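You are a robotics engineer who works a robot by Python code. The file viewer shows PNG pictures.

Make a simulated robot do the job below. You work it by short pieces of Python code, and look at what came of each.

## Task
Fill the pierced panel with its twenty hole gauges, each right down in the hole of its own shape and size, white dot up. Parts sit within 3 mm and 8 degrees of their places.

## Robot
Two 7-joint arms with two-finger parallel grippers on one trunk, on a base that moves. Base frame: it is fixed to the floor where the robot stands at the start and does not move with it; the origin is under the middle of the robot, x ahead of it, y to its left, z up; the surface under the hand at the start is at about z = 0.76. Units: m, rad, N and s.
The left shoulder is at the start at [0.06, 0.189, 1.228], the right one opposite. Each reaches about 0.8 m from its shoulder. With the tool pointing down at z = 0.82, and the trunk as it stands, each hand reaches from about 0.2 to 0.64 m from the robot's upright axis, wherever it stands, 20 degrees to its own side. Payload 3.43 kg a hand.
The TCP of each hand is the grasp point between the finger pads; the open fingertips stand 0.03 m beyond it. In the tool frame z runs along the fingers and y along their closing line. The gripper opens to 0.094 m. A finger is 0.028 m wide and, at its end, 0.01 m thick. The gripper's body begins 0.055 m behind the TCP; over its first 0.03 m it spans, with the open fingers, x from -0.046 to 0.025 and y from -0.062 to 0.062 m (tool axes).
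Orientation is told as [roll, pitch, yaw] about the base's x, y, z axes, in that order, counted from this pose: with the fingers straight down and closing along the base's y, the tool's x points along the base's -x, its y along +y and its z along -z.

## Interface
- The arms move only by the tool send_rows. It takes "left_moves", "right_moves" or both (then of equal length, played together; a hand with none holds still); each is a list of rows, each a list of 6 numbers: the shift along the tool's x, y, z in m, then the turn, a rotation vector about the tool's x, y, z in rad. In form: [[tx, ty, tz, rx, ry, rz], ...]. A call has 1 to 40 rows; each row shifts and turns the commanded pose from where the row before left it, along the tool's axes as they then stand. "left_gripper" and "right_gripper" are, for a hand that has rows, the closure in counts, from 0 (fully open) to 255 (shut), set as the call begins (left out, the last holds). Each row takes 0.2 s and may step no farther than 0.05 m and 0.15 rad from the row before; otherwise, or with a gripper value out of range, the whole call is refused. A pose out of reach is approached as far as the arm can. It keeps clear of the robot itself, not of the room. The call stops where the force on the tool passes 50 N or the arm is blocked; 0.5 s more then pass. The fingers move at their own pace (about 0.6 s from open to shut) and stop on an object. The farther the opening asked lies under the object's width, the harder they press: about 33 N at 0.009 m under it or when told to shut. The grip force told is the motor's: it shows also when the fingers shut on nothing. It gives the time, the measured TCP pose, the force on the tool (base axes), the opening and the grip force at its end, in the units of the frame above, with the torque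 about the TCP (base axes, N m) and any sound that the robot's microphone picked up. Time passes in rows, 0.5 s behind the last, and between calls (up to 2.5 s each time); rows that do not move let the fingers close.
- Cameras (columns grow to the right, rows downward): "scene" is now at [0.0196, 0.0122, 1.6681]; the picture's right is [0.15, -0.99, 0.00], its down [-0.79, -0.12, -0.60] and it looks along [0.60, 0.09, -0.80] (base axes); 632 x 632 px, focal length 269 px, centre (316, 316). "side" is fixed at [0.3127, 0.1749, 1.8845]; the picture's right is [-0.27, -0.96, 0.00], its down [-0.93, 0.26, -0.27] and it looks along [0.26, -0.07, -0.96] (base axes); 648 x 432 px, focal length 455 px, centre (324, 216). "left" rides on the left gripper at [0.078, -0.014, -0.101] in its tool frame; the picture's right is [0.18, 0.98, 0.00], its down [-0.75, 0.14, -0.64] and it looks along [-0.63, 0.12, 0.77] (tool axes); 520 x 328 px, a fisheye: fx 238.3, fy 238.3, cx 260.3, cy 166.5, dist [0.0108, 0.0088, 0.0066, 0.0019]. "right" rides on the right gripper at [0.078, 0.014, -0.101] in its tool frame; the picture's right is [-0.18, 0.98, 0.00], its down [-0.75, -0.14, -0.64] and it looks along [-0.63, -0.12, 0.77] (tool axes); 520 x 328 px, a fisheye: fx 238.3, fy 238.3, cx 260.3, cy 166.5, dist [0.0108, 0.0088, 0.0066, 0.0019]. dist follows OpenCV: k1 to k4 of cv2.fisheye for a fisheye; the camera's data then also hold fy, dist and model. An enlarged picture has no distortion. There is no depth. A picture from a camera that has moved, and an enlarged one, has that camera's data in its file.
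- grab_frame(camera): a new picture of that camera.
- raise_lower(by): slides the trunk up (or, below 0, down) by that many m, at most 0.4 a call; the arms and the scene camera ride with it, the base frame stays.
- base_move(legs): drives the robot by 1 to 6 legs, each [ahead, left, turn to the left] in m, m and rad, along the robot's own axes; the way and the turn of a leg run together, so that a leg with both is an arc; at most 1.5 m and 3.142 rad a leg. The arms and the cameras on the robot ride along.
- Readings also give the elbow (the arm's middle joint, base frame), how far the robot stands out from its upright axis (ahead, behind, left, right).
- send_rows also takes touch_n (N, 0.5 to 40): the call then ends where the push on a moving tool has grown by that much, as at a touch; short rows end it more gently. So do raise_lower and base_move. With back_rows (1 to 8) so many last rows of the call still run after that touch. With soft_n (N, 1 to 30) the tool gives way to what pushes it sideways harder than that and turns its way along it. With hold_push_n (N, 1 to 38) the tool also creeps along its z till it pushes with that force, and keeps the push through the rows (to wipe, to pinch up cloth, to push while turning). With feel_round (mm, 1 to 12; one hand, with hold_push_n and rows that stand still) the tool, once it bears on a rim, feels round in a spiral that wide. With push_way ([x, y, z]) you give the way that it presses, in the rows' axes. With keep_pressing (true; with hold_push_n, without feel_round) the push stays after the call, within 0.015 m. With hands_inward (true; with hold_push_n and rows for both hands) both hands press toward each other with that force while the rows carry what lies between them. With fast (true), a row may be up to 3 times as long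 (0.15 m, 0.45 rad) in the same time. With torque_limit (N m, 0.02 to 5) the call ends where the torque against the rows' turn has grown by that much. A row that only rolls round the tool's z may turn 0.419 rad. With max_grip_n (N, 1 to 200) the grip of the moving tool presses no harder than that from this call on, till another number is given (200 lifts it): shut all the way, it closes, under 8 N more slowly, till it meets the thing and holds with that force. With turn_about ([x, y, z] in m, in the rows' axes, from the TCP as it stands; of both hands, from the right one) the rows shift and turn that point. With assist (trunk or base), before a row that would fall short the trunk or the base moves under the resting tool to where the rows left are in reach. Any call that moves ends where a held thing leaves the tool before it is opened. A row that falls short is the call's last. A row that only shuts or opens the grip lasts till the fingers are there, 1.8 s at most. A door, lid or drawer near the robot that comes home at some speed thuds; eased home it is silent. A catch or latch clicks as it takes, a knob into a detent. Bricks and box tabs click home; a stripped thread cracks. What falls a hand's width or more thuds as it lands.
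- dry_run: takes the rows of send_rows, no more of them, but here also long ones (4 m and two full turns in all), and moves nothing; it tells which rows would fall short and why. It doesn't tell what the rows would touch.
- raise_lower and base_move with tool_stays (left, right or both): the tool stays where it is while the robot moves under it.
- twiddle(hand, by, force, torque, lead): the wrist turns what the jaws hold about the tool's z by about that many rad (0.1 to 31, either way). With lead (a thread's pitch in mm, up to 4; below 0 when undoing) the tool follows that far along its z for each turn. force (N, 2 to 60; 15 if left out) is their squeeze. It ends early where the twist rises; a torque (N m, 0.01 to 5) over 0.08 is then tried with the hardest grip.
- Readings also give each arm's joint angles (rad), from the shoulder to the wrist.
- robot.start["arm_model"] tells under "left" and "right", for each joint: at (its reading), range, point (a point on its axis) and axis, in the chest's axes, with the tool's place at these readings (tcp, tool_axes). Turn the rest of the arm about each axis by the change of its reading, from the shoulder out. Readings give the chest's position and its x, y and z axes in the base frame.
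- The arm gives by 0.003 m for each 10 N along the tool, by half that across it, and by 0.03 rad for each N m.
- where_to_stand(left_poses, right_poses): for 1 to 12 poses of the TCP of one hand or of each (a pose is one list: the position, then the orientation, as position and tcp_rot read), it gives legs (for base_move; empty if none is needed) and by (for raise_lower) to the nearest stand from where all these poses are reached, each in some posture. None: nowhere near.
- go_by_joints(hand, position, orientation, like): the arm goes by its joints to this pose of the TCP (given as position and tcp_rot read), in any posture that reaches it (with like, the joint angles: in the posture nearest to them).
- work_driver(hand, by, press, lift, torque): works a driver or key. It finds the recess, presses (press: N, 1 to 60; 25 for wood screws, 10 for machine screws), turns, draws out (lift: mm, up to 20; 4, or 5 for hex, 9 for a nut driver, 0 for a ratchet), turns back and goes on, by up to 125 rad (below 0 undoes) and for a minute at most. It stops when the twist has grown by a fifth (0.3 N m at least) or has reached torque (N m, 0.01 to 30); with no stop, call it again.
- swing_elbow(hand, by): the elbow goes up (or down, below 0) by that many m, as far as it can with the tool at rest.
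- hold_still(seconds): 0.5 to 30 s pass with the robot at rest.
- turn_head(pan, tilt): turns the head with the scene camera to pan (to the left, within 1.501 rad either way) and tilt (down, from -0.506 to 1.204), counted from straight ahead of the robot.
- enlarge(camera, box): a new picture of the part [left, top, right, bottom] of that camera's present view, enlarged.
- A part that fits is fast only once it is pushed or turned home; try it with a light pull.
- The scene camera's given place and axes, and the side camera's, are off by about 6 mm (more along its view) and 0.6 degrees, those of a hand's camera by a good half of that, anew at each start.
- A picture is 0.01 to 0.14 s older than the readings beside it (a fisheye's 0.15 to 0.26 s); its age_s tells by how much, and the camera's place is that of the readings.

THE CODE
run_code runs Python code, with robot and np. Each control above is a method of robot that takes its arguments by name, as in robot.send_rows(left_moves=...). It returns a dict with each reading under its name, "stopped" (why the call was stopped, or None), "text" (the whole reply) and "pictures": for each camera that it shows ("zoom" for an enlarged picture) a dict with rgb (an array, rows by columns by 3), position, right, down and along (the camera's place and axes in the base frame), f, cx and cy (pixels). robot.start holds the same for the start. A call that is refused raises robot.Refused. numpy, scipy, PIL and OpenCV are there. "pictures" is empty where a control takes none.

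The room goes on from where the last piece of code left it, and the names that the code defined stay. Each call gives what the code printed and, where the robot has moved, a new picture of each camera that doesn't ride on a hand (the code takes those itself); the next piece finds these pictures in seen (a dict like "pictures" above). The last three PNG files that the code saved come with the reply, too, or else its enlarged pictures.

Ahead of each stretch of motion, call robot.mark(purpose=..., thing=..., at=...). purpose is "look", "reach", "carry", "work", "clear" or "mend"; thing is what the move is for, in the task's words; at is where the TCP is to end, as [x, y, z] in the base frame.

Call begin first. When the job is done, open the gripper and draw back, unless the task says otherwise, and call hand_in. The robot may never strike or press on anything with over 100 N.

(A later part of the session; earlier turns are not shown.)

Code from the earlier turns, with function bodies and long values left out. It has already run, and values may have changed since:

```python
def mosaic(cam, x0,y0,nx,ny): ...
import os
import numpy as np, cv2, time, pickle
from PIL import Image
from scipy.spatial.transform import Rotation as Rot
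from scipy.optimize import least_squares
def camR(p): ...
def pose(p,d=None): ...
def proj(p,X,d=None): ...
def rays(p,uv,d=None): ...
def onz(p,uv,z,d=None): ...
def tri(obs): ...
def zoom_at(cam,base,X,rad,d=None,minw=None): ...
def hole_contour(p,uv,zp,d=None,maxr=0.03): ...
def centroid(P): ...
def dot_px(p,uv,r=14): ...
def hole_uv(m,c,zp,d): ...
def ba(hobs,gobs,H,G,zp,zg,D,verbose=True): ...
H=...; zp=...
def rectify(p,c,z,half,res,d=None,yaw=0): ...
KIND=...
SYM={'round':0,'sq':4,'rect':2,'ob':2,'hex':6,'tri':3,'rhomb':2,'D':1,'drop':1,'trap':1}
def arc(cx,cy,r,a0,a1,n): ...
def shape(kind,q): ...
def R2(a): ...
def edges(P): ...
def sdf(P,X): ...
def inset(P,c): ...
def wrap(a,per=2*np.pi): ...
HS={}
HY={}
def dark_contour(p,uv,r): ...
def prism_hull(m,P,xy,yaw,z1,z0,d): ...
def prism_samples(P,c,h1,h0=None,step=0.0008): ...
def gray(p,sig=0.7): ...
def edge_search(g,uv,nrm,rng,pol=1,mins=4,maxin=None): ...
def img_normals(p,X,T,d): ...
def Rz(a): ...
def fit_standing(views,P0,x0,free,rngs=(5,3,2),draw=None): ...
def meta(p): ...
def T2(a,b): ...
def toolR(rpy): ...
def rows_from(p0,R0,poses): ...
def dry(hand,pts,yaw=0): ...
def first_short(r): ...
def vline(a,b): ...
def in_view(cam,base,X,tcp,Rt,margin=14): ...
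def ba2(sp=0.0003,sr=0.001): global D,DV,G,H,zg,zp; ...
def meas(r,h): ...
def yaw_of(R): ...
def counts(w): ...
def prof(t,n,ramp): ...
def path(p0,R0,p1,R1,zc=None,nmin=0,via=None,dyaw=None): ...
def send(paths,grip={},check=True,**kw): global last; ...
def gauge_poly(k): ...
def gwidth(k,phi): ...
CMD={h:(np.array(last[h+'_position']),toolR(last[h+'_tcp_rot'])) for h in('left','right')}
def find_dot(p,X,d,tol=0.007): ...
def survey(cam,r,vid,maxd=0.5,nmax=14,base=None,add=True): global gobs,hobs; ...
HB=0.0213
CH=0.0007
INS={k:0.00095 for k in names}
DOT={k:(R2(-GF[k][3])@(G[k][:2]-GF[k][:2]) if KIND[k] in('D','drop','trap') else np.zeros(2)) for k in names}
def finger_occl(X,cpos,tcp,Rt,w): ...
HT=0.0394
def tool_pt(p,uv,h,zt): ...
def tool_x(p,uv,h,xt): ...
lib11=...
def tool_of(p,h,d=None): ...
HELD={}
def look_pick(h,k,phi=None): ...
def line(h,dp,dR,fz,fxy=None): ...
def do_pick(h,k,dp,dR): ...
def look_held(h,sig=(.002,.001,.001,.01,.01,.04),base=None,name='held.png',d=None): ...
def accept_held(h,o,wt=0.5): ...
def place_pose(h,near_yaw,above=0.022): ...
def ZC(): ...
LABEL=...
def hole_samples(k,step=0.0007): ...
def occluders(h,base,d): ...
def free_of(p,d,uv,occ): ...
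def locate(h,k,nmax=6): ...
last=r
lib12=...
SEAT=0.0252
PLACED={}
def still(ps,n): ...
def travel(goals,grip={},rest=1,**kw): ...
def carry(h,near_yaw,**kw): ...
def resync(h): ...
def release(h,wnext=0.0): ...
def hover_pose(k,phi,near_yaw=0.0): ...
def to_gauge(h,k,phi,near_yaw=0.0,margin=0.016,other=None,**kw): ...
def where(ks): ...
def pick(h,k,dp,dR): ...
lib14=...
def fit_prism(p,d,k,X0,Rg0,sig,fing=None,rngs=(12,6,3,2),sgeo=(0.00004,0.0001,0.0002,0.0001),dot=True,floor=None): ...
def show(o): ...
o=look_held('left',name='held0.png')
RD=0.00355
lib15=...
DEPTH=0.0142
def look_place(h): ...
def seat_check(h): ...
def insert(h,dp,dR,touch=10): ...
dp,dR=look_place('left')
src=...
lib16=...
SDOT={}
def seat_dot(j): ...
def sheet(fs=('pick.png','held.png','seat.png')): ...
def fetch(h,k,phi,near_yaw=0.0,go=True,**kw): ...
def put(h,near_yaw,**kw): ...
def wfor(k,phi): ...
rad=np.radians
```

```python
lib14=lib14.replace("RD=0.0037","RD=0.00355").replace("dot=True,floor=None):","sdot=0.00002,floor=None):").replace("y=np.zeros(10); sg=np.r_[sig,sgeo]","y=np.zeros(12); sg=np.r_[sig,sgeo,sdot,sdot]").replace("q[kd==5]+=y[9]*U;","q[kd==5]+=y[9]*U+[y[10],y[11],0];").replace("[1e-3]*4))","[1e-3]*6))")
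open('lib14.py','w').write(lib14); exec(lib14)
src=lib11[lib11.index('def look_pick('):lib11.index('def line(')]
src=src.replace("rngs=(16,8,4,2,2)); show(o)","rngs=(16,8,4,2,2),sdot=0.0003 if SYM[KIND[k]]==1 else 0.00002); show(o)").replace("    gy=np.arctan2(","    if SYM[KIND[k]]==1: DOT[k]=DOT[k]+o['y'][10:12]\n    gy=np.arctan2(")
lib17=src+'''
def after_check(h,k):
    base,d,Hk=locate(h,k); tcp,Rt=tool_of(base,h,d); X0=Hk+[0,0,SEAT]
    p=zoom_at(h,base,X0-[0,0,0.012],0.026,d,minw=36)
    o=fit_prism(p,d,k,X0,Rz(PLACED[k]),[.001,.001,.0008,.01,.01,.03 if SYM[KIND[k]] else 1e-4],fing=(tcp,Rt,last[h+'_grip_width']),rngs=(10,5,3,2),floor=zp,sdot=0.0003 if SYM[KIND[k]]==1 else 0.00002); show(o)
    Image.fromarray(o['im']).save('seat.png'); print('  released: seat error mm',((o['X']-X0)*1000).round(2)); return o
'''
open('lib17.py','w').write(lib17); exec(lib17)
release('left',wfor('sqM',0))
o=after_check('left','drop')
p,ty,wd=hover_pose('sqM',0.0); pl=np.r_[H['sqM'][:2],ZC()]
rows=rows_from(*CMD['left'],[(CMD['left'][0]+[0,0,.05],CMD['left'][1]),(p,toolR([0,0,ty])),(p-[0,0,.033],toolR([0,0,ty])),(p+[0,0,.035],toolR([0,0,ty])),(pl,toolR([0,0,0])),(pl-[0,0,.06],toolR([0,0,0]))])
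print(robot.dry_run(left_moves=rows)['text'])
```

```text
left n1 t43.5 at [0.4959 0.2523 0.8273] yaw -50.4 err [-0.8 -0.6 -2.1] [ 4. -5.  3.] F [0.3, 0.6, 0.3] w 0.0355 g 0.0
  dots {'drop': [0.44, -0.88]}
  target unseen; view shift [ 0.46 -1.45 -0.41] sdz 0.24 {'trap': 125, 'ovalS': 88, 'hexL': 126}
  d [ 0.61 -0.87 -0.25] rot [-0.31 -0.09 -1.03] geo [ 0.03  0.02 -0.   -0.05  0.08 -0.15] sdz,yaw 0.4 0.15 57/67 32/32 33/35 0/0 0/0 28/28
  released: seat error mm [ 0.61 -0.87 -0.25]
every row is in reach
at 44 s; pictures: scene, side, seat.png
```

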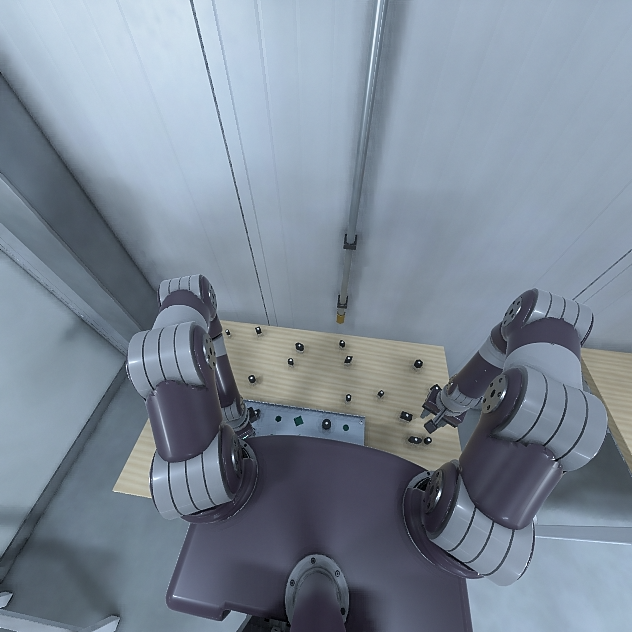

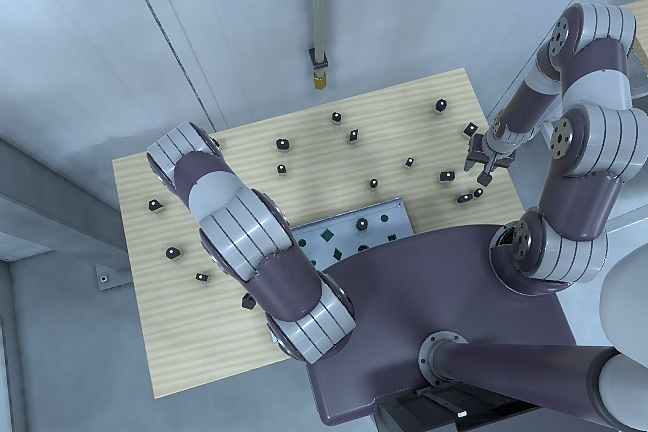

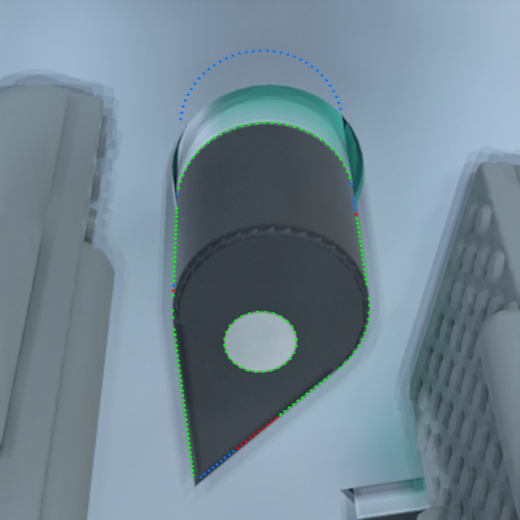

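```python
SDOT.pop('drop',None)
try:
    fetch('left','sqM',0.0)
    put('left',rad(0))
finally: sheet()
```

```text
left n18 t47.3 at [0.867  0.3229 0.8514] yaw 31.8 err [ 1.2 -0.3  1. ] [ 1. -5. -5.] F [-0.4, 0.3, 0.7] w 0.0355 g 0.0
  d [-1.04 -0.67 -0.97] rot [-0.04 -0.13 -0.24] geo [-0.   -0.08 -0.09 -0.02  0.    0.  ] sdz,yaw 0.36 0.11 58/58 58/58 40/40 58/58 23/26 28/28
  move [ -1.7   0.3 -34.1] turn [-0.09  0.22 -0.09] width 19.0
left n4 t48.6 at [0.8644 0.3247 0.817 ] yaw 31.7 err [0.2 1.1 0.7] [ 0. -6. -4.] F [0.3, 0.2, 0.1] w 0.0355 g 0.1
left n1 t49.1 at [0.8646 0.3246 0.8168] yaw 31.7 err [0.4 1.  0.5] [ 1. -5. -4.] F [-0.8, 0.6, -0.4] w 0.0181 g 32.6
  d [ 0.2  -0.38  1.34] rot [0.   0.15 0.04] geo [-0.02  0.    0.02  0.01 -0.   -0.  ] sdz,yaw 0.41 0.26 17/17 24/24 0/0 39/39 13/13 28/28
  in tool [ 0.02 -0.42 14.36] axis [-0.04  0.02] phi -0.04
left n21 t54.7 at [ 0.5003 -0.0485  0.8541] yaw 0.9 err [ 0.4 -0.  -1.4] [ 1. -7.  5.] F [0.4, 0.2, 0.0] w 0.0181 g 32.7
  view shift [ 1.28 -1.55 -1.27] rot [ 0.1 -0.3 -1.1] sdz 0.18 edge 0.079 {'sqM': 47, 'roundM': 15, 'roundL': 72, 'dL': 85, 'sqS': 88, 'rhomb': 115} target off [-0.02 -0.04] inl 47 47
  d [-0.16  0.02  0.2 ] rot [ 0.01  0.17 -0.11] geo [-0.02  0.03 -0.01  0.01  0.   -0.  ] sdz,yaw 0.3 0.27 17/17 23/23 0/0 35/39 13/13 28/28
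  in tool [-0.17 -0.32 14.7 ] axis [-0.2   0.01] phi 0.08
  to mouth [ -0.35   1.2  -15.51] tilt 0.23 turn [ 0.    0.   -0.09]
left n12 t57.7 at [ 0.4998 -0.048   0.8261] yaw 0.9 err [ 0.3 -0.7  5.3] [ 1. -7.  7.] F [-0.6, 0.3, -1.2] w 0.0181 g 33.1
STOPPED: stopped in row 12 (left hand): the force on the tool changed by as much as was asked; the commanded pose now lies on the row's line, as far along as the tool got
  short of seat by 1.7 mm
  target unseen; view shift [ 1.56 -1.11  0.14] sdz 0.19 {'roundL': 72, 'dL': 85, 'sqS': 88, 'rhomb': 105, 'dS': 75}
  d [-0.11 -0.04  0.19] rot [0.02 0.04 0.12] geo [-0.01  0.02  0.   -0.    0.   -0.  ] sdz,yaw 0.32 0.34 17/17 23/23 0/0 0/0 0/0 27/28
  seat error mm [ 0.44 -0.44 -0.12] yaw 0.21
at 58 s; pictures: scene, side, sheet.png
```

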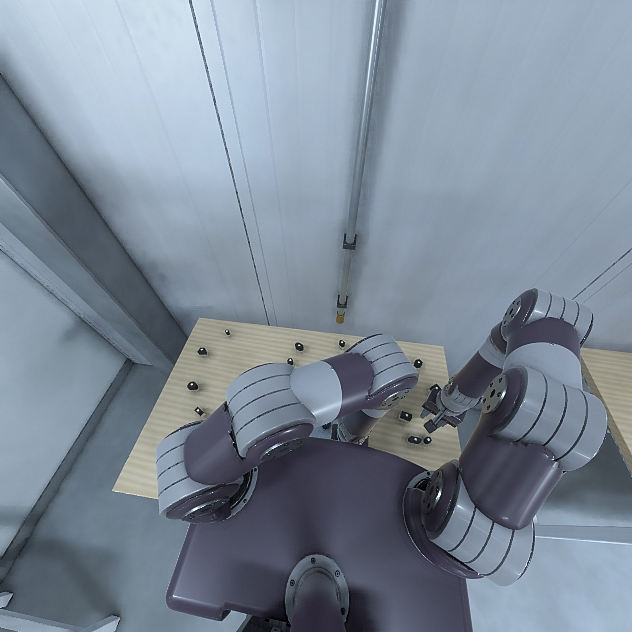

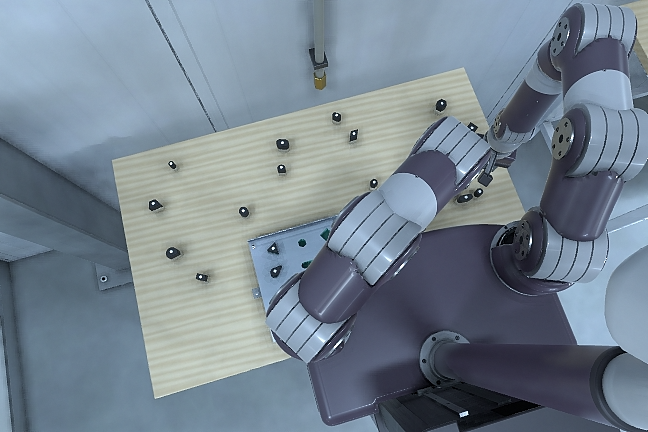

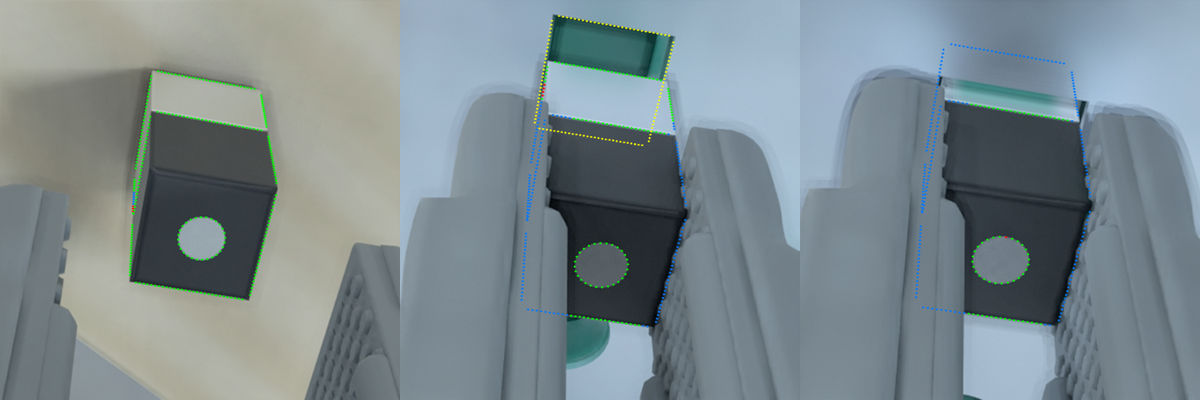

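```python
try:
    release('left',wfor('ovalL',0))
    fetch('left','ovalL',rad(180),near_yaw=rad(-100))
    where(['roundM','slot','hexS','sqL'])
finally: sheet(('pick.png','held0.png'))
```

```text
left n1 t58.2 at [ 0.4994 -0.0484  0.8261] yaw 0.9 err [-0.1 -1.1 -1.4] [ 3. -6.  7.] F [-1.0, -0.6, 0.5] w 0.0363 g 0.0
left n21 t63.1 at [0.8156 0.1507 0.8505] yaw -109.1 err [-1.2  0.8  0.1] [-3.  0.  3.] F [-0.6, -1.3, -0.1] w 0.0363 g 0.0
  d [1.21 2.63 0.26] rot [ 0.04 -0.02 -0.2 ] geo [-0.01  0.01  0.   -0.02 -0.01  0.  ] sdz,yaw 0.34 0.15 52/52 45/46 23/24 44/46 20/25 28/28
  move [  0.8   1.5 -32.7] turn [ 0.15  0.2  -0.51] width 20.0
left n4 t64.3 at [0.8178 0.1538 0.8179] yaw -109.7 err [0.2 2.4 0.2] [-5. -2.  3.] F [0.7, 1.1, 0.2] w 0.0363 g 0.2
left n1 t64.8 at [0.8179 0.152  0.8186] yaw -109.6 err [0.3 0.6 0.9] [4. 1. 4.] F [-0.4, 0.0, -0.6] w 0.0194 g 33.2
  d [-0.14  0.76  0.97] rot [-0.07 -0.09  0.04] geo [-0.01  0.03 -0.04 -0.03 -0.   -0.  ] sdz,yaw 0.28 0.5 12/12 21/22 0/0 32/32 15/16 28/28
  in tool [ 0.68 -0.39 14.74] axis [-0.02 -0.12] phi 179.96
roundM [ 0.1 -0.4]; slot [ 0.1 -0.5]; hexS [ 0.1 -0.4]; sqL [ 0.1 -0.5];
at 65 s; pictures: scene, side, sheet.png
```

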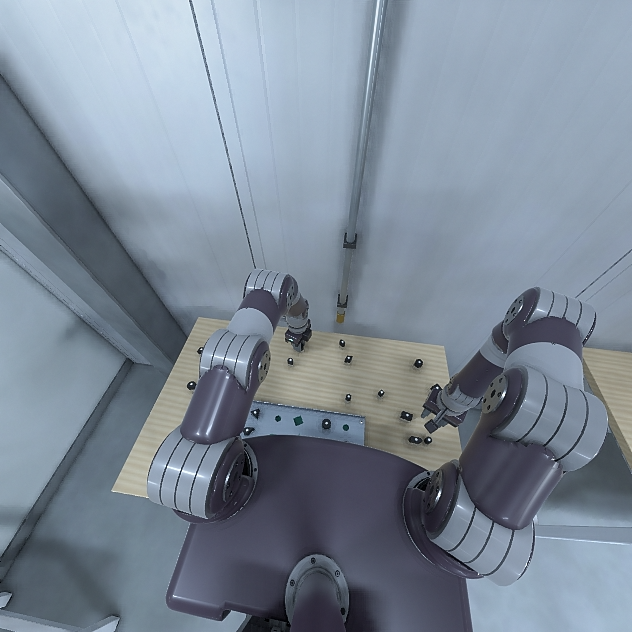

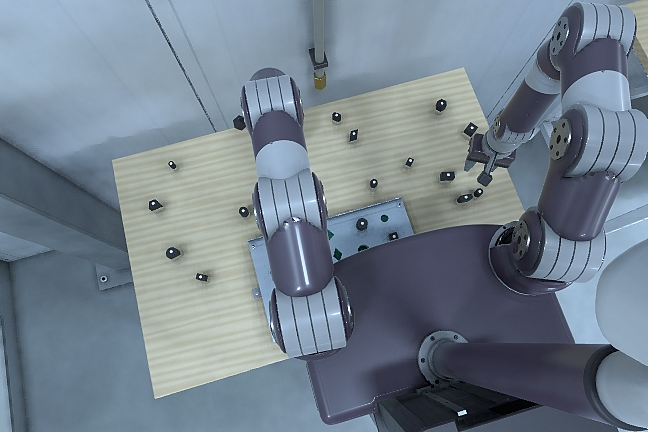

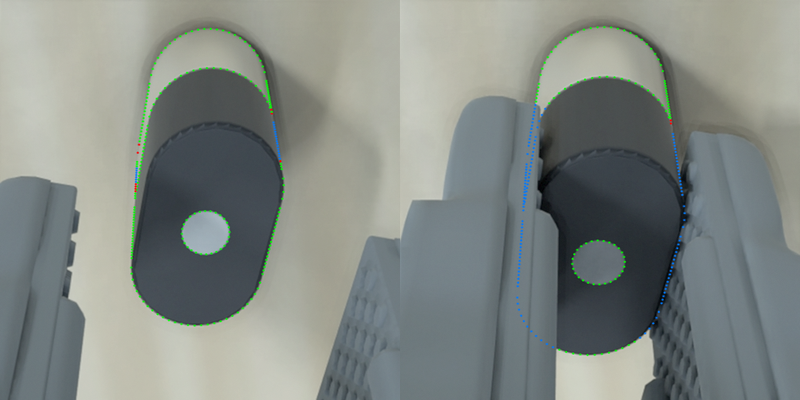

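```python
lib14=lib14.replace("        if floor is not None:","""        if floor is None and X[2]<zg+0.005:
            occ=[]
            for j in names:
                if j!=k and j not in taken and np.linalg.norm(G[j][:2]-X[:2])<0.05 and np.linalg.norm(G[j]-cpos)<np.linalg.norm(X-cpos):
                    Pj=HS[j]@R2(GF[j][3]).T+GF[j][:2]+(X[:2]-GF[k][:2]); occ.append(np.r_[np.c_[Pj,np.full(len(Pj),X[2]+0.001)],np.c_[Pj,np.full(len(Pj),X[2]-0.04)]])
            ok&=free_of(p,d,uv,occ)
        if floor is not None:""")
open('lib14.py','w').write(lib14); exec(lib14)
src=lib11[lib11.index('def look_held('):]
src=src.replace("    if not SYM[KIND[k]]: sig[5]=1e-4\n","    if not SYM[KIND[k]]: sig[5]=1e-4\n    elif PHI.get(k) is not None and KIND[k]!='drop':\n        sig[5]=0.005; hd['R']=R0T.T@Rz(wrap(hd['phi']-PHI[k]))@R0T@hd['R']; hd['phi']=hd['phi']-wrap(hd['phi']-PHI[k])\n")
lib18=src; open('lib18.py','w').write(lib18); exec(lib18)
park={'left':([0.585,0.47,0.895],rad(-65),dict(zc=0.895))}
try:
    fetch('right','roundM',None,near_yaw=rad(-78),other=park)
finally: sheet(('pick.png','held0.png'))
```

```text
right n15 t69.0 at [ 0.551  -0.2946  0.8527] yaw -77.5 err [-2.2 -1.4  2.3] [ 5. -1.  9.] F [-0.4, -0.1, -0.1] w 0.0362 g 0.1
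left n15 t69.0 at [0.5852 0.4682 0.8923] yaw -65.3 err [ 0.2 -1.8 -2.7] [-3. -7. -5.] F [0.0, -0.5, -1.0] w 0.0194 g 33.1
  d [-0.12  3.78  0.47] rot [ 0.05  0.04 -0.  ] geo [-0.01 -0.01  0.04 -0.06  0.   -0.01] sdz,yaw 0.51 0.01 39/39 31/33 37/39 20/20 24/31 28/28
  move [  3.4   3.9 -34.6] turn [-0.35  0.09 -0.  ] width 17.8
right n4 t70.1 at [ 0.5517 -0.2907  0.8188] yaw -77.5 err [-4.8 -1.4  3. ] [1. 0. 9.] F [-1.6, -0.2, 0.3] w 0.0362 g 0.1
right n1 t70.7 at [ 0.5528 -0.2893  0.8177] yaw -77.5 err [-3.7 -0.   1.9] [-1. -0.  8.] F [0.8, -0.2, -0.2] w 0.0166 g 32.7
  d [ 0.34 -0.63 -0.48] rot [ 0.57 -0.42  0.  ] geo [ 0.01  0.01  0.   -0.06 -0.   -0.  ] sdz,yaw 0.44 0.01 11/11 19/20 0/0 9/9 8/9 23/24
  in tool [-0.68  0.2  16.19] axis [-0.53 -0.51] phi -77.48
at 71 s; pictures: scene, side, sheet.png
```

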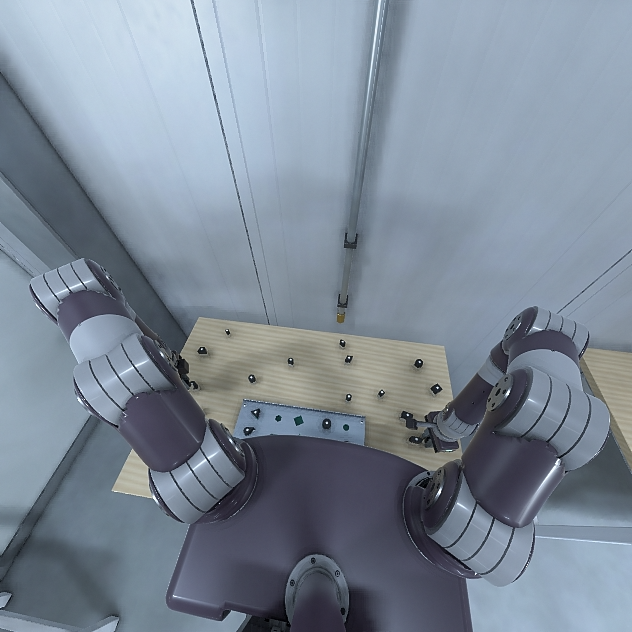

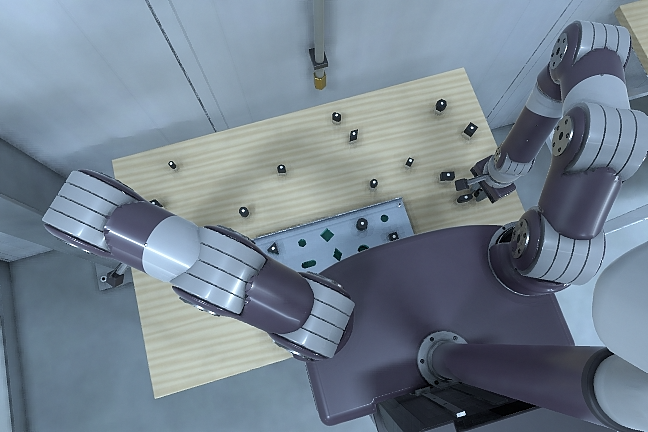

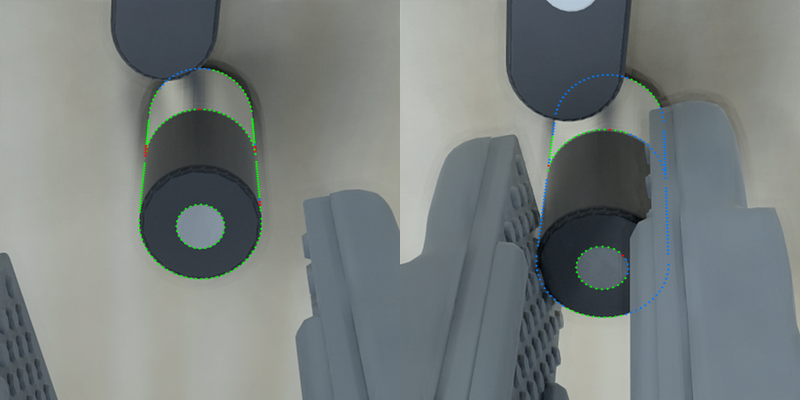

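```python
try:
    put('right',rad(-35))
finally: sheet()
```

```text
right n14 t73.6 at [ 0.5562 -0.0459  0.8583] yaw -34.9 err [ 1.2 -0.2  1.7] [-0. -0.  2.] F [0.2, -0.2, -0.7] w 0.0166 g 33.0
  dots {'sqM': [0.18, -0.39], 'roundXL': [0.05, 0.14]}
  view shift [ 1.16 -1.95 -0.66] rot [-1.  -1.1 -0.9] sdz 0.54 edge 0.075 {'roundM': 41} target off [-0.01  0.01] inl 41 41
  d [ 0.12 -0.07 -0.21] rot [-0.12  0.01  0.  ] geo [ 0.02 -0.01 -0.03 -0.04 -0.   -0.  ] sdz,yaw 0.31 0.01 11/11 20/20 0/0 28/28 13/14 24/24
  in tool [-0.69  0.25 16.2 ] axis [-0.47 -0.41] phi -77.48
  to mouth [ -0.13   1.86 -18.18] tilt 0.67 turn [0. 0. 0.]
right n13 t76.5 at [ 0.5554 -0.044   0.826 ] yaw -35.2 err [ 0.5 -0.2  6.8] [-0. -0. -3.] F [0.2, 0.6, -1.0] w 0.0164 g 33.2
STOPPED: stopped in row 12 (right hand): the force on the tool changed by as much as was asked; the commanded pose now lies on the row's line, as far along as the tool got
  short of seat by 0.1 mm
  dots {'sqM': [0.12, -0.19], 'roundXL': [-0.14, 0.24]}
  target unseen; view shift [ 0.45 -0.87 -0.96] sdz 0.58 {}
  d [ 0.12 -0.09 -0.14] rot [0.02 0.14 0.  ] geo [ 0.01 -0.   -0.   -0.05  0.   -0.  ] sdz,yaw 0.34 0.01 12/12 19/20 0/0 0/0 0/2 24/24
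  seat error mm [-0.05 -0.49  0.2 ] yaw -
at 77 s; pictures: scene, side, sheet.png
```

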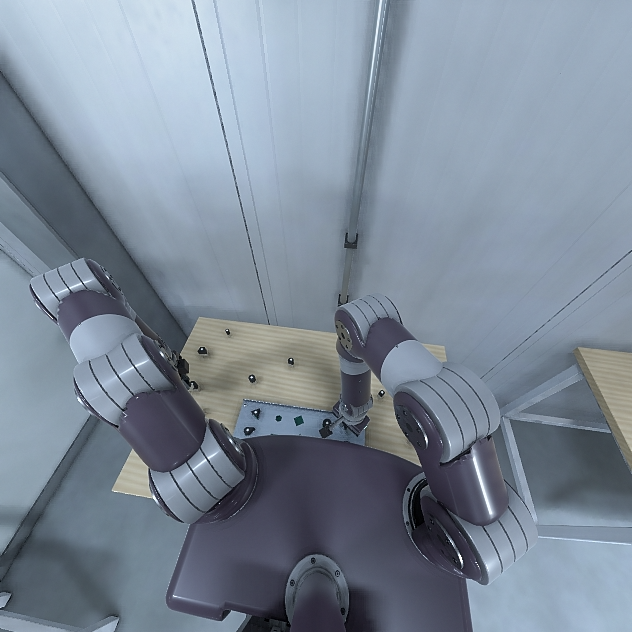

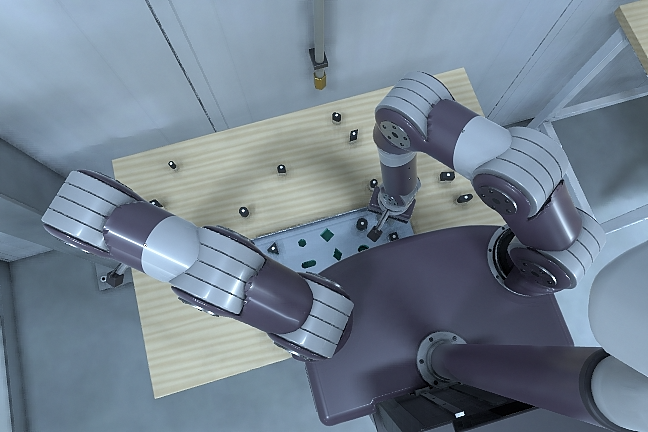

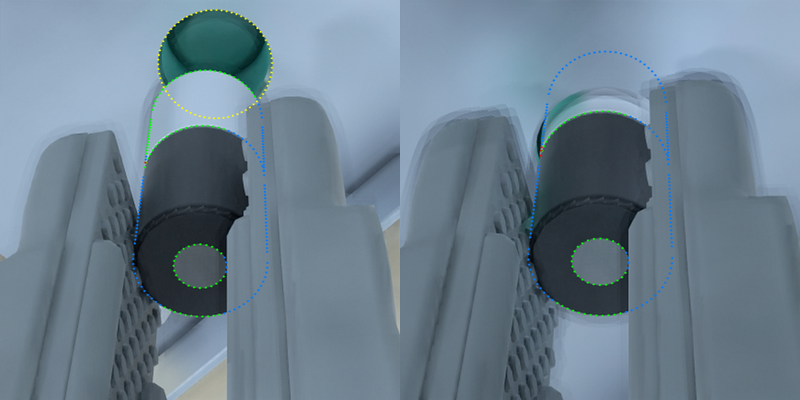

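```python
lib16=lib16.replace("    S={j:hole_samples(j)","""    if len(cand)<4:
        for j in sorted([j for j in names if j not in taken],key=lambda j:np.linalg.norm(G[j]-H[k])):
            if len(dots)>=7 or np.linalg.norm(G[j]-H[k])>0.2 or not in_view(h,base,G[j],tcp,Rt,12): continue
            p=zoom_at(h,base,G[j],0.02,D[h],minw=24); u=find_dot(p,G[j],D[h],tol=0.005)
            if u is not None: dots[j]=(meta(p),u,G[j],0.0003)
    S={j:hole_samples(j)""").replace("if j not in SDOT: SDOT[j]","if j in filled and j!=k and j not in SDOT: SDOT[j]").replace("SDOT={}\n","")
open('lib16.py','w').write(lib16); exec(lib16)
try:
    release('right',wfor('hexS',0))
    fetch('right','hexS',0.0)
    put('right',rad(0))
finally: sheet()
```

```text
right n1 t77.1 at [ 0.5559 -0.0427  0.8269] yaw -35.2 err [1.  1.1 2.6] [-1.  1. -3.] F [1.1, 0.6, -0.4] w 0.0328 g 0.0
right n11 t79.5 at [ 0.6477 -0.0478  0.8497] yaw -2.9 err [-1.4 -1.7 -0.7] [-3.  1. -1.] F [-0.2, 0.1, -0.4] w 0.0328 g 0.0
  d [-0.09  0.56  0.76] rot [0.02 0.02 0.09] geo [-0.01 -0.01 -0.   -0.05  0.01  0.  ] sdz,yaw 0.48 0.28 39/39 39/39 27/36 39/39 23/29 28/28
  move [  0.8   3.8 -32.7] turn [ 0.1  -0.06  0.06] width 16.9
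right n4 t80.7 at [ 0.6492 -0.0441  0.8169] yaw -2.5 err [-0.7 -1.8 -0.8] [ 1. -3.  6.] F [1.1, 0.0, -0.2] w 0.0328 g 0.0
right n1 t81.3 at [ 0.6492 -0.0443  0.8173] yaw -2.5 err [-0.7 -2.  -0.4] [ 1. -2.  6.] F [-0.5, -0.2, -0.1] w 0.0159 g 33.0
  d [0.36 0.19 0.75] rot [-0.24  0.34 -0.  ] geo [-0.01  0.02 -0.01 -0.01  0.    0.  ] sdz,yaw 0.45 0.25 10/10 19/19 0/0 28/28 11/11 21/21
  in tool [-0.35  0.2  14.95] axis [-0.35  0.23] phi 0.0
right n14 t84.2 at [0.5507 0.1689 0.8564] yaw 0.6 err [ 0.3 -0.2  0.6] [-2. -4.  1.] F [0.1, 0.1, -0.5] w 0.0159 g 33.1
  dots {'tri': [0.74, -0.21], 'drop': [0.49, -0.96], 'roundXL': [0.23, -0.26]}
  view shift [ 0.97  0.94 -1.11] rot [1.9 0.1 0.9] sdz 0.15 edge 0.102 {'hexS': 46, 'slot': 120, 'sqL': 144, 'rhomb': 124, 'dL': 84} target off [-0.07  0.02] inl 45 46
  d [0.01 0.1  0.2 ] rot [ 0.07  0.25 -0.02] geo [-0.02  0.04 -0.04 -0.02  0.   -0.  ] sdz,yaw 0.3 0.25 10/10 19/19 0/0 28/28 11/11 21/21
  in tool [-0.57  0.25 15.04] axis [-0.6   0.16] phi 0.02
  to mouth [  0.61   1.3  -17.7 ] tilt 0.38 turn [ 0.    0.   -0.01]
right n13 t87.3 at [0.5505 0.1707 0.8246] yaw 0.6 err [-0.5  0.3  5.7] [-2. -4.  1.] F [0.8, 0.1, 0.5] w 0.0159 g 32.6
STOPPED: stopped in row 13 (right hand): the force on the tool changed by as much as was asked; the commanded pose now lies on the row's line, as far along as the tool got
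  short of seat by 0.1 mm
  dots {'tri': [0.01, -0.01], 'drop': [-0.01, -0.0], 'roundXL': [0.06, -0.1]}
  target unseen; view shift [ 0.29  0.66 -1.2 ] sdz 0.1 {'slot': 120, 'sqL': 144, 'rhomb': 124, 'dL': 85}
  d [-0.08  0.01  0.08] rot [ 0.02  0.09 -0.03] geo [-0.    0.01  0.   -0.01  0.   -0.  ] sdz,yaw 0.34 0.54 10/10 19/19 0/0 0/0 0/0 21/21
  seat error mm [-0.3   0.09  0.19] yaw 0.0
at 87 s; pictures: scene, side, sheet.png
```

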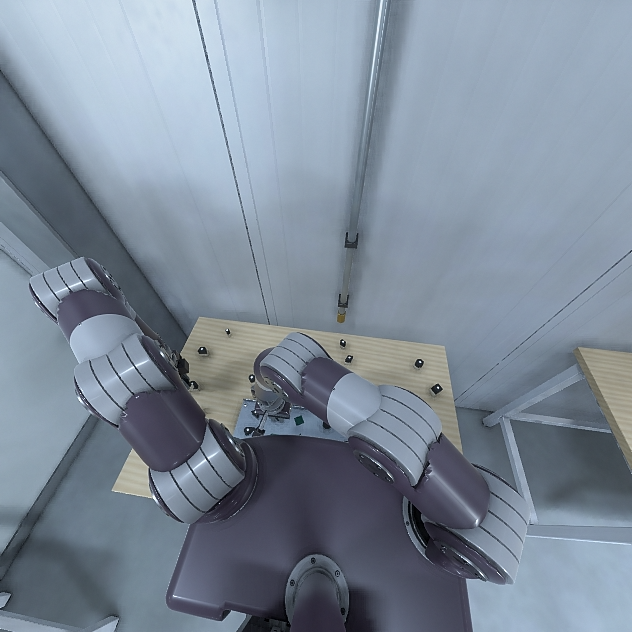

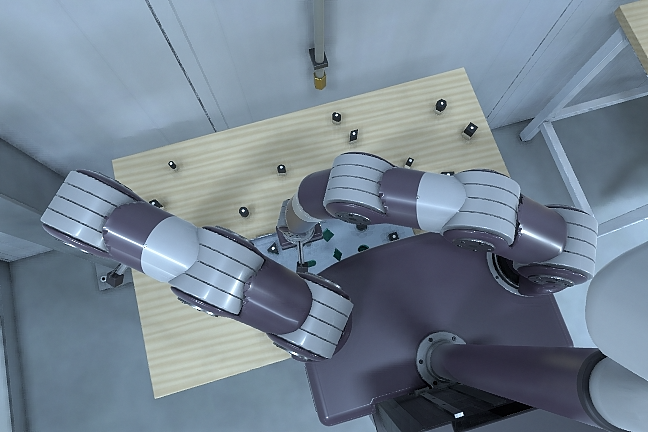

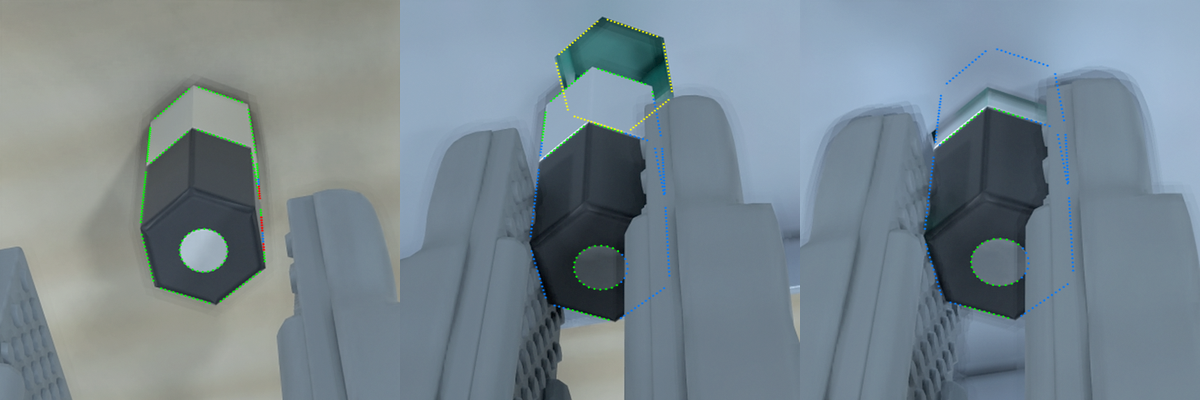

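```python
try:
    release('right',wfor('sqL',0))
    fetch('right','sqL',0.0)
    put('right',rad(30))
finally: sheet()
```

```text
right n1 t88.0 at [0.5505 0.1704 0.8247] yaw 0.6 err [-0.5  0.   0.7] [-2. -4.  1.] F [0.3, -0.5, 0.1] w 0.0367 g 0.0
right n19 t91.8 at [ 0.7259 -0.3355  0.8492] yaw 36.5 err [ 3.5  0.5 -1.2] [3. 1. 5.] F [0.6, -0.3, 0.1] w 0.0403 g 0.1
  d [ 3.52 -0.48 -1.64] rot [-0.12 -0.02  0.  ] geo [ 0.01  0.    0.05 -0.04  0.01  0.01] sdz,yaw 0.29 0.08 74/74 74/74 24/36 72/72 18/25 28/28
  move [ -2.2   0.4 -34.7] turn [-0.19  0.07 -0.28] width 24.0
right n4 t92.9 at [ 0.723  -0.3349  0.8163] yaw 35.9 err [2.8 0.7 0.6] [ 4. -2.  0.] F [0.8, -0.7, 0.0] w 0.0403 g 0.1
right n1 t93.5 at [ 0.7228 -0.3346  0.8161] yaw 35.9 err [2.6 1.  0.4] [ 4. -2.  0.] F [0.8, 0.5, 0.2] w 0.0231 g 33.1
  d [0.78 0.85 1.1 ] rot [-0.08  0.04  0.08] geo [-0.01  0.01 -0.04 -0.02  0.    0.  ] sdz,yaw 0.31 0.15 25/25 33/33 0/0 49/49 16/16 28/28
  in tool [-1.13  0.23 14.6 ] axis [-0.13  0.14] phi -0.08
right n19 t97.4 at [0.5492 0.1028 0.8568] yaw 31.0 err [-3.3 -0.8  1.2] [ 4. -1.  8.] F [-0.1, -0.3, -0.1] w 0.0231 g 33.3
  dots {'hexS': [-0.39, 0.01], 'roundXL': [0.08, 0.33], 'roundM': [0.04, -0.49], 'drop': [0.12, 0.09]}
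  view shift [-0.24  0.49 -0.44] rot [0.5 0.2 0.3] sdz 0.17 edge 0.072 {'sqL': 54, 'rhomb': 124, 'slot': 120} target off [-0.    0.02] inl 54 54
  d [-0.13 -0.04  0.42] rot [-0.01  0.07  0.08] geo [-0.03  0.03 -0.   -0.02 -0.   -0.  ] sdz,yaw 0.25 0.15 24/24 33/33 0/0 49/49 16/16 28/28
  in tool [-1.3   0.19 14.62] axis [-0.2   0.11] phi -0.08
  to mouth [  3.34   2.18 -18.06] tilt 0.24 turn [ 0.    0.   -0.48]
right n13 t100.3 at [0.5516 0.1055 0.824 ] yaw 30.4 err [-4.2 -0.2  5.6] [ 4. -0.  6.] F [0.2, -0.3, -0.6] w 0.0231 g 33.2
STOPPED: stopped in row 12 (right hand): the force on the tool changed by as much as was asked; the commanded pose now lies on the row's line, as far along as the tool got
  short of seat by -0.5 mm
  dots {'roundXL': [0.06, 0.28], 'roundM': [-0.01, -0.07], 'drop': [0.06, 0.11]}
  target unseen; view shift [-0.27  0.34  0.02] sdz 0.12 {'rhomb': 124, 'slot': 120}
  d [-0.12 -0.04  0.19] rot [-0.06  0.09 -0.01] geo [-0.01  0.02  0.   -0.03  0.    0.  ] sdz,yaw 0.27 0.23 25/25 33/33 0/0 0/0 2/2 28/28
  seat error mm [0.17 0.49 0.05] yaw -0.08
at 100 s; pictures: scene, side, sheet.png
```

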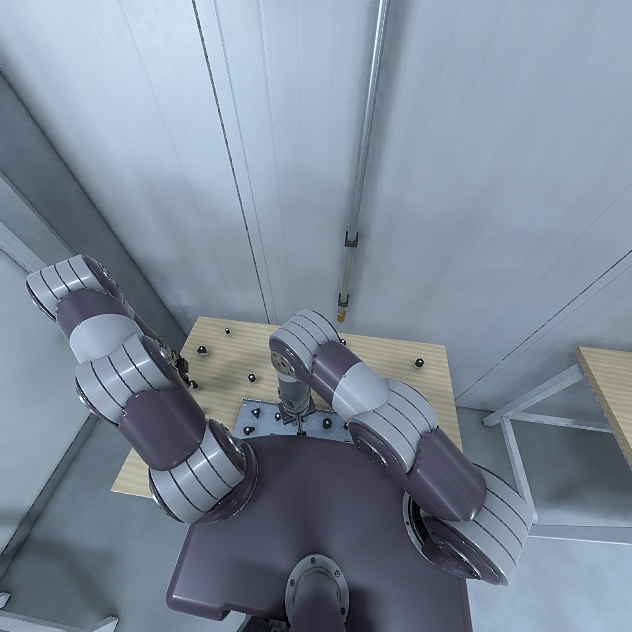

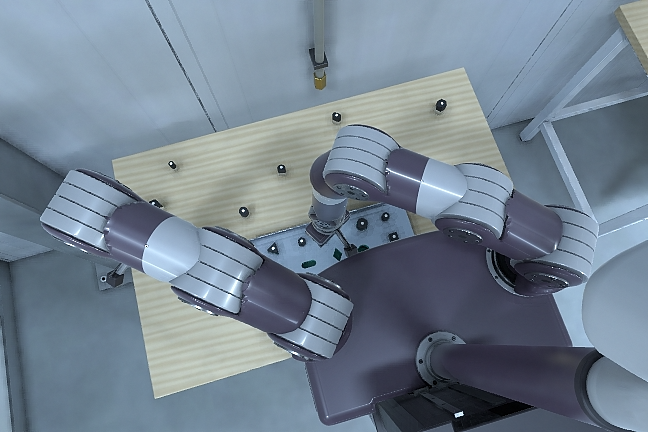

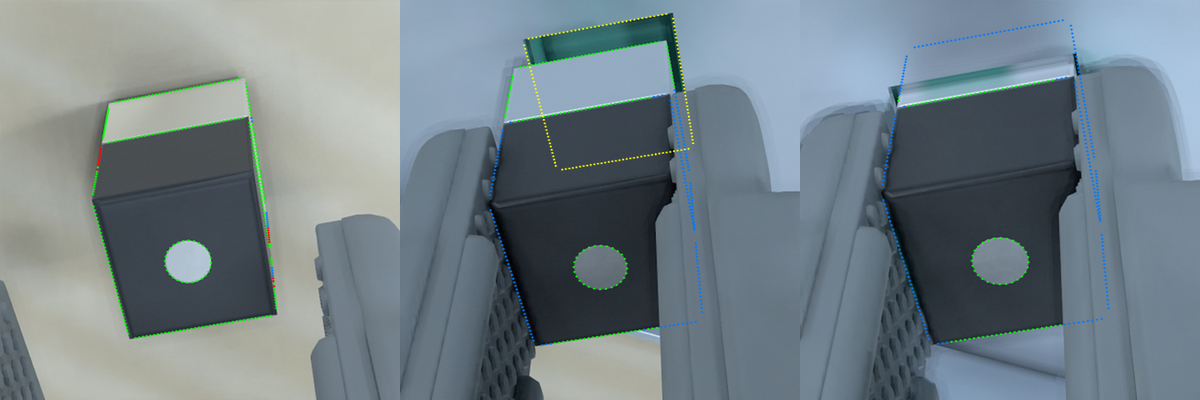

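```python
try:
    release('right',wfor('ovalS',0))
    CMD['right']=(CMD['right'][0],Rz(0.005)@CMD['right'][1])
    fetch('right','ovalS',0.0,near_yaw=rad(50))
finally: sheet(('pick.png','held0.png'))
```

```text
right n1 t100.8 at [0.5516 0.1053 0.8242] yaw 30.5 err [-4.2 -0.4  1.4] [1. 1. 9.] F [0.2, 0.3, -0.2] w 0.0341 g 0.0
right n14 t103.7 at [ 0.8561 -0.0067  0.8498] yaw 54.1 err [ 2.   0.3 -0.6] [5. 3. 0.] F [-0.6, 0.2, 0.4] w 0.0341 g 0.2
  d [ 2.34  0.89 -2.85] rot [-0.04 -0.04 -0.1 ] geo [ 0.02 -0.03 -0.01 -0.04  0.    0.  ] sdz,yaw 0.43 0.2 46/46 41/42 21/28 42/42 23/28 28/28
  move [ -1.2   2.8 -35.4] turn [-0.17 -0.16 -0.08] width 13.9
right n4 t104.9 at [ 0.8538 -0.0029  0.8155] yaw 54.1 err [0.9 1.3 0.5] [ 5. -1.  2.] F [0.6, -0.6, 0.6] w 0.0341 g 0.0
right n1 t105.5 at [ 0.8541 -0.0031  0.8155] yaw 54.1 err [1.2 1.1 0.5] [ 6. -0.  2.] F [0.1, -0.4, 0.6] w 0.013 g 33.3
  d [-0.79 -0.69  1.63] rot [-0.44 -0.05 -0.03] geo [-0.02  0.02  0.01  0.02  0.    0.  ] sdz,yaw 0.38 0.28 6/6 15/15 0/0 31/31 11/11 17/17
  in tool [ 1.02  0.23 14.07] axis [-0.33  0.36] phi 0.03
at 106 s; pictures: scene, side, sheet.png
```

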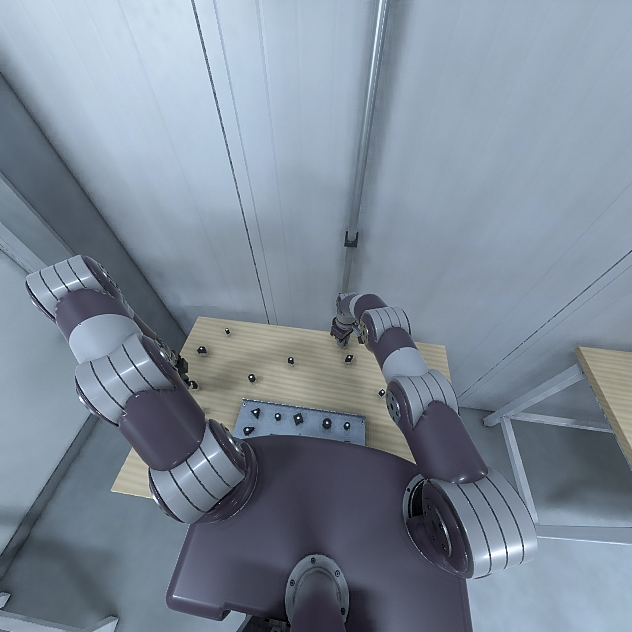

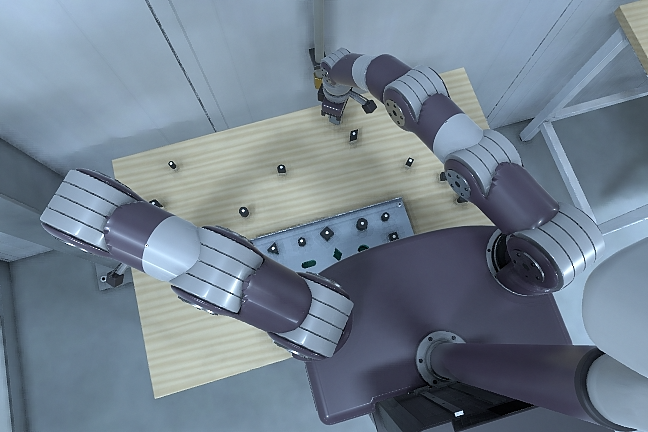

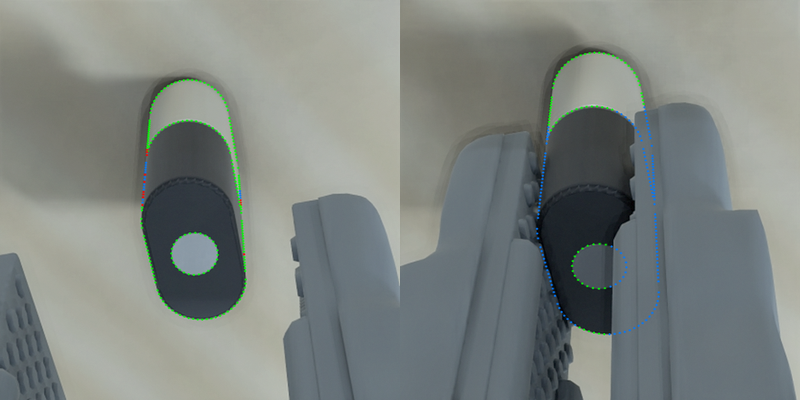

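```python
def drive(dx,dy,thing,h):
    global last
    before={g:np.array(last[g+'_position']) for g in CMD}; A0=np.array(last['chest axes'])
    robot.mark(purpose='carry' if h in HELD else 'reach',thing=thing,at=[float(x) for x in before[h]+[dx,dy,0]])
    r=robot.base_move(legs=[[float(dx),float(dy),0.0]]); last=r; A1=np.array(r['chest axes'])
    dyaw=-(A1[0,1]-A0[0,1])
    print('chest',r['chest position'],A1[0],'robot',r['robot x, y, heading'],'stopped',r['stopped'])
    for g in CMD:
        print(g,r[g+'_position'],r[g+'_tcp_rot'],r[g+'_grip_width'],'yaw vs cmd',round(wrap(r[g+'_tcp_rot'][2]-yaw_of(CMD[g][1])),4))
        resync(g)
    return r
p,ty=place_pose('right',rad(90)); mv=np.array([-0.130,0.030,0])
robot.mark(purpose='carry',thing=LABEL['ovalS'],at=[float(x) for x in np.r_[(p-mv)[:2],ZC()+0.003]])
travel({'right':(np.r_[(p-mv)[:2],ZC()+0.003],ty,dict(zc=ZC()+0.003))},rest=0)
print(last['right_tcp_rot'],last['left_tcp_rot'],last['chest axes'])
r=drive(mv[0],mv[1],LABEL['ovalS'],'right')
```

```text
right n12 t108.4 at [0.567  0.1358 0.885 ] yaw 90.5 err [ 1.6 -1.6 -1.4] [-3.  3. -3.] F [0.3, 0.1, -0.2] w 0.013 g 33.2
[0.003, 0.003, 1.579] [0.004, -0.006, -1.139] [[1.0, -0.0015, -0.0015], [0.0015, 1.0, -0.0023], [0.0015, 0.0023, 1.0]]
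chest [0.1582, 0.0325, 1.227] [1.e+00 5.e-04 0.e+00] robot [0.1518, 0.0271, -0.004] stopped None
left [0.4505, 0.5002, 0.8922] [0.005, -0.008, -1.135] 0.0194 yaw vs cmd -0.0005
right [0.4331, 0.1645, 0.8856] [-0.003, -0.004, 1.583] 0.013 yaw vs cmd 0.0013
at 110 s; pictures: scene, side
```

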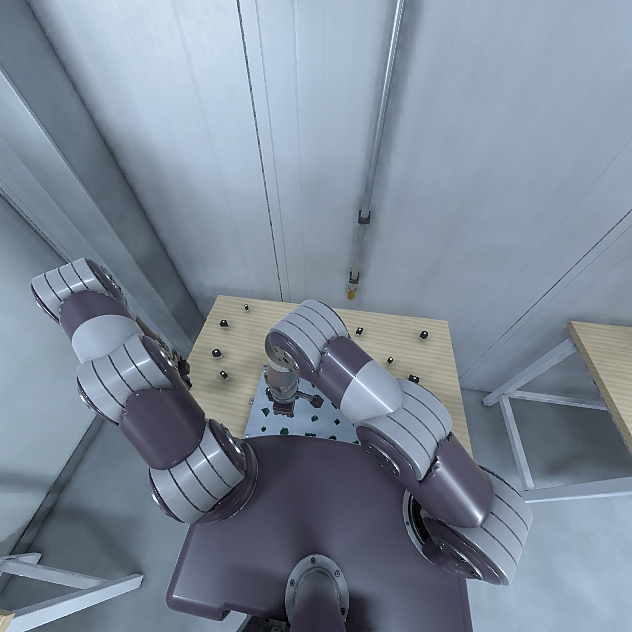

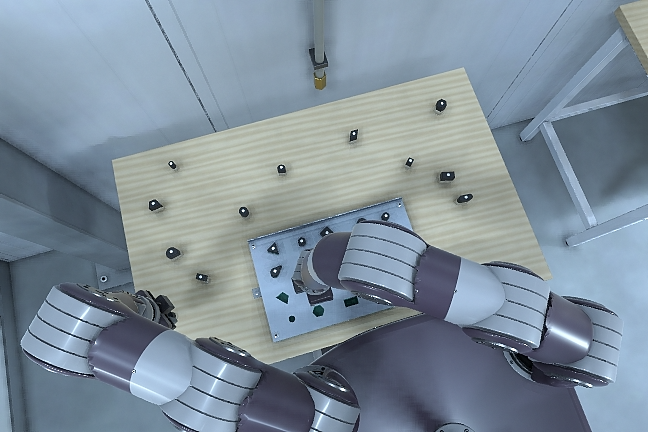

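```python
def put_down(h,near_yaw):
    p,ty=place_pose(h,near_yaw,above=0.016); k=HELD[h]['k']
    robot.mark(purpose='carry',thing=LABEL[k],at=[float(x) for x in p])
    send({h:still(line(h,p-CMD[h][0],toolR([0,0,ty])@CMD[h][1].T,[.15,.5,.85,1],[.3,.75,1,1]),2)})
    dp,dR=look_place(h); sh=insert(h,dp,dR); e=seat_check(h)
    if abs(e[2])>0.001: raise RuntimeError('not seated')
try: put_down('right',rad(90))
finally: sheet()
```

```text
right n6 t111.4 at [0.4359 0.1672 0.8549] yaw 90.7 err [ 0.5 -0.2 -0.4] [ 4. -3.  1.] F [1.1, 0.2, -0.8] w 0.013 g 33.5
  dots {'hexS': [0.07, -0.01], 'sqL': [0.13, 0.47]}
  view shift [-3.74 -1.13 -0.15] rot [0.5 3.4 1.8] sdz 0.13 edge 0.063 {'ovalS': 40, 'hexL': 126, 'slot': 120, 'roundS': 53, 'rhomb': 124} target off [-0.01 -0.03] inl 39 40
  d [-0.06 -0.27  0.42] rot [-0.2   0.17 -0.03] geo [-0.03  0.04 -0.01  0.02  0.    0.  ] sdz,yaw 0.32 0.28 6/6 15/15 0/0 30/30 4/8 17/17
  in tool [ 0.85  0.19 14.3 ] axis [-0.53  0.18] phi 0.03
  to mouth [ -0.28   0.52 -16.27] tilt 0.33 turn [ 0.    0.   -0.08]
right n12 t114.6 at [0.4362 0.168  0.8237] yaw 90.7 err [1.  0.1 3.9] [ 4. -1.  3.] F [1.3, 0.1, 0.2] w 0.013 g 33.3
STOPPED: stopped in row 12 (right hand): the force on the tool changed by as much as was asked; the commanded pose now lies on the row's line, as far along as the tool got
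  short of seat by -0.7 mm
  target unseen; view shift [-3.29 -0.14 -0.79] sdz 0.11 {'hexL': 126, 'slot': 120, 'rhomb': 124}
  d [-0.02 -0.22  0.31] rot [-0.03 -0.07 -0.41] geo [-0.02  0.02 -0.   -0.   -0.    0.  ] sdz,yaw 0.34 1.07 5/5 15/15 0/0 0/0 0/0 17/17
  seat error mm [ 0.43  0.45 -0.1 ] yaw -0.3
at 115 s; pictures: scene, side, sheet.png
```

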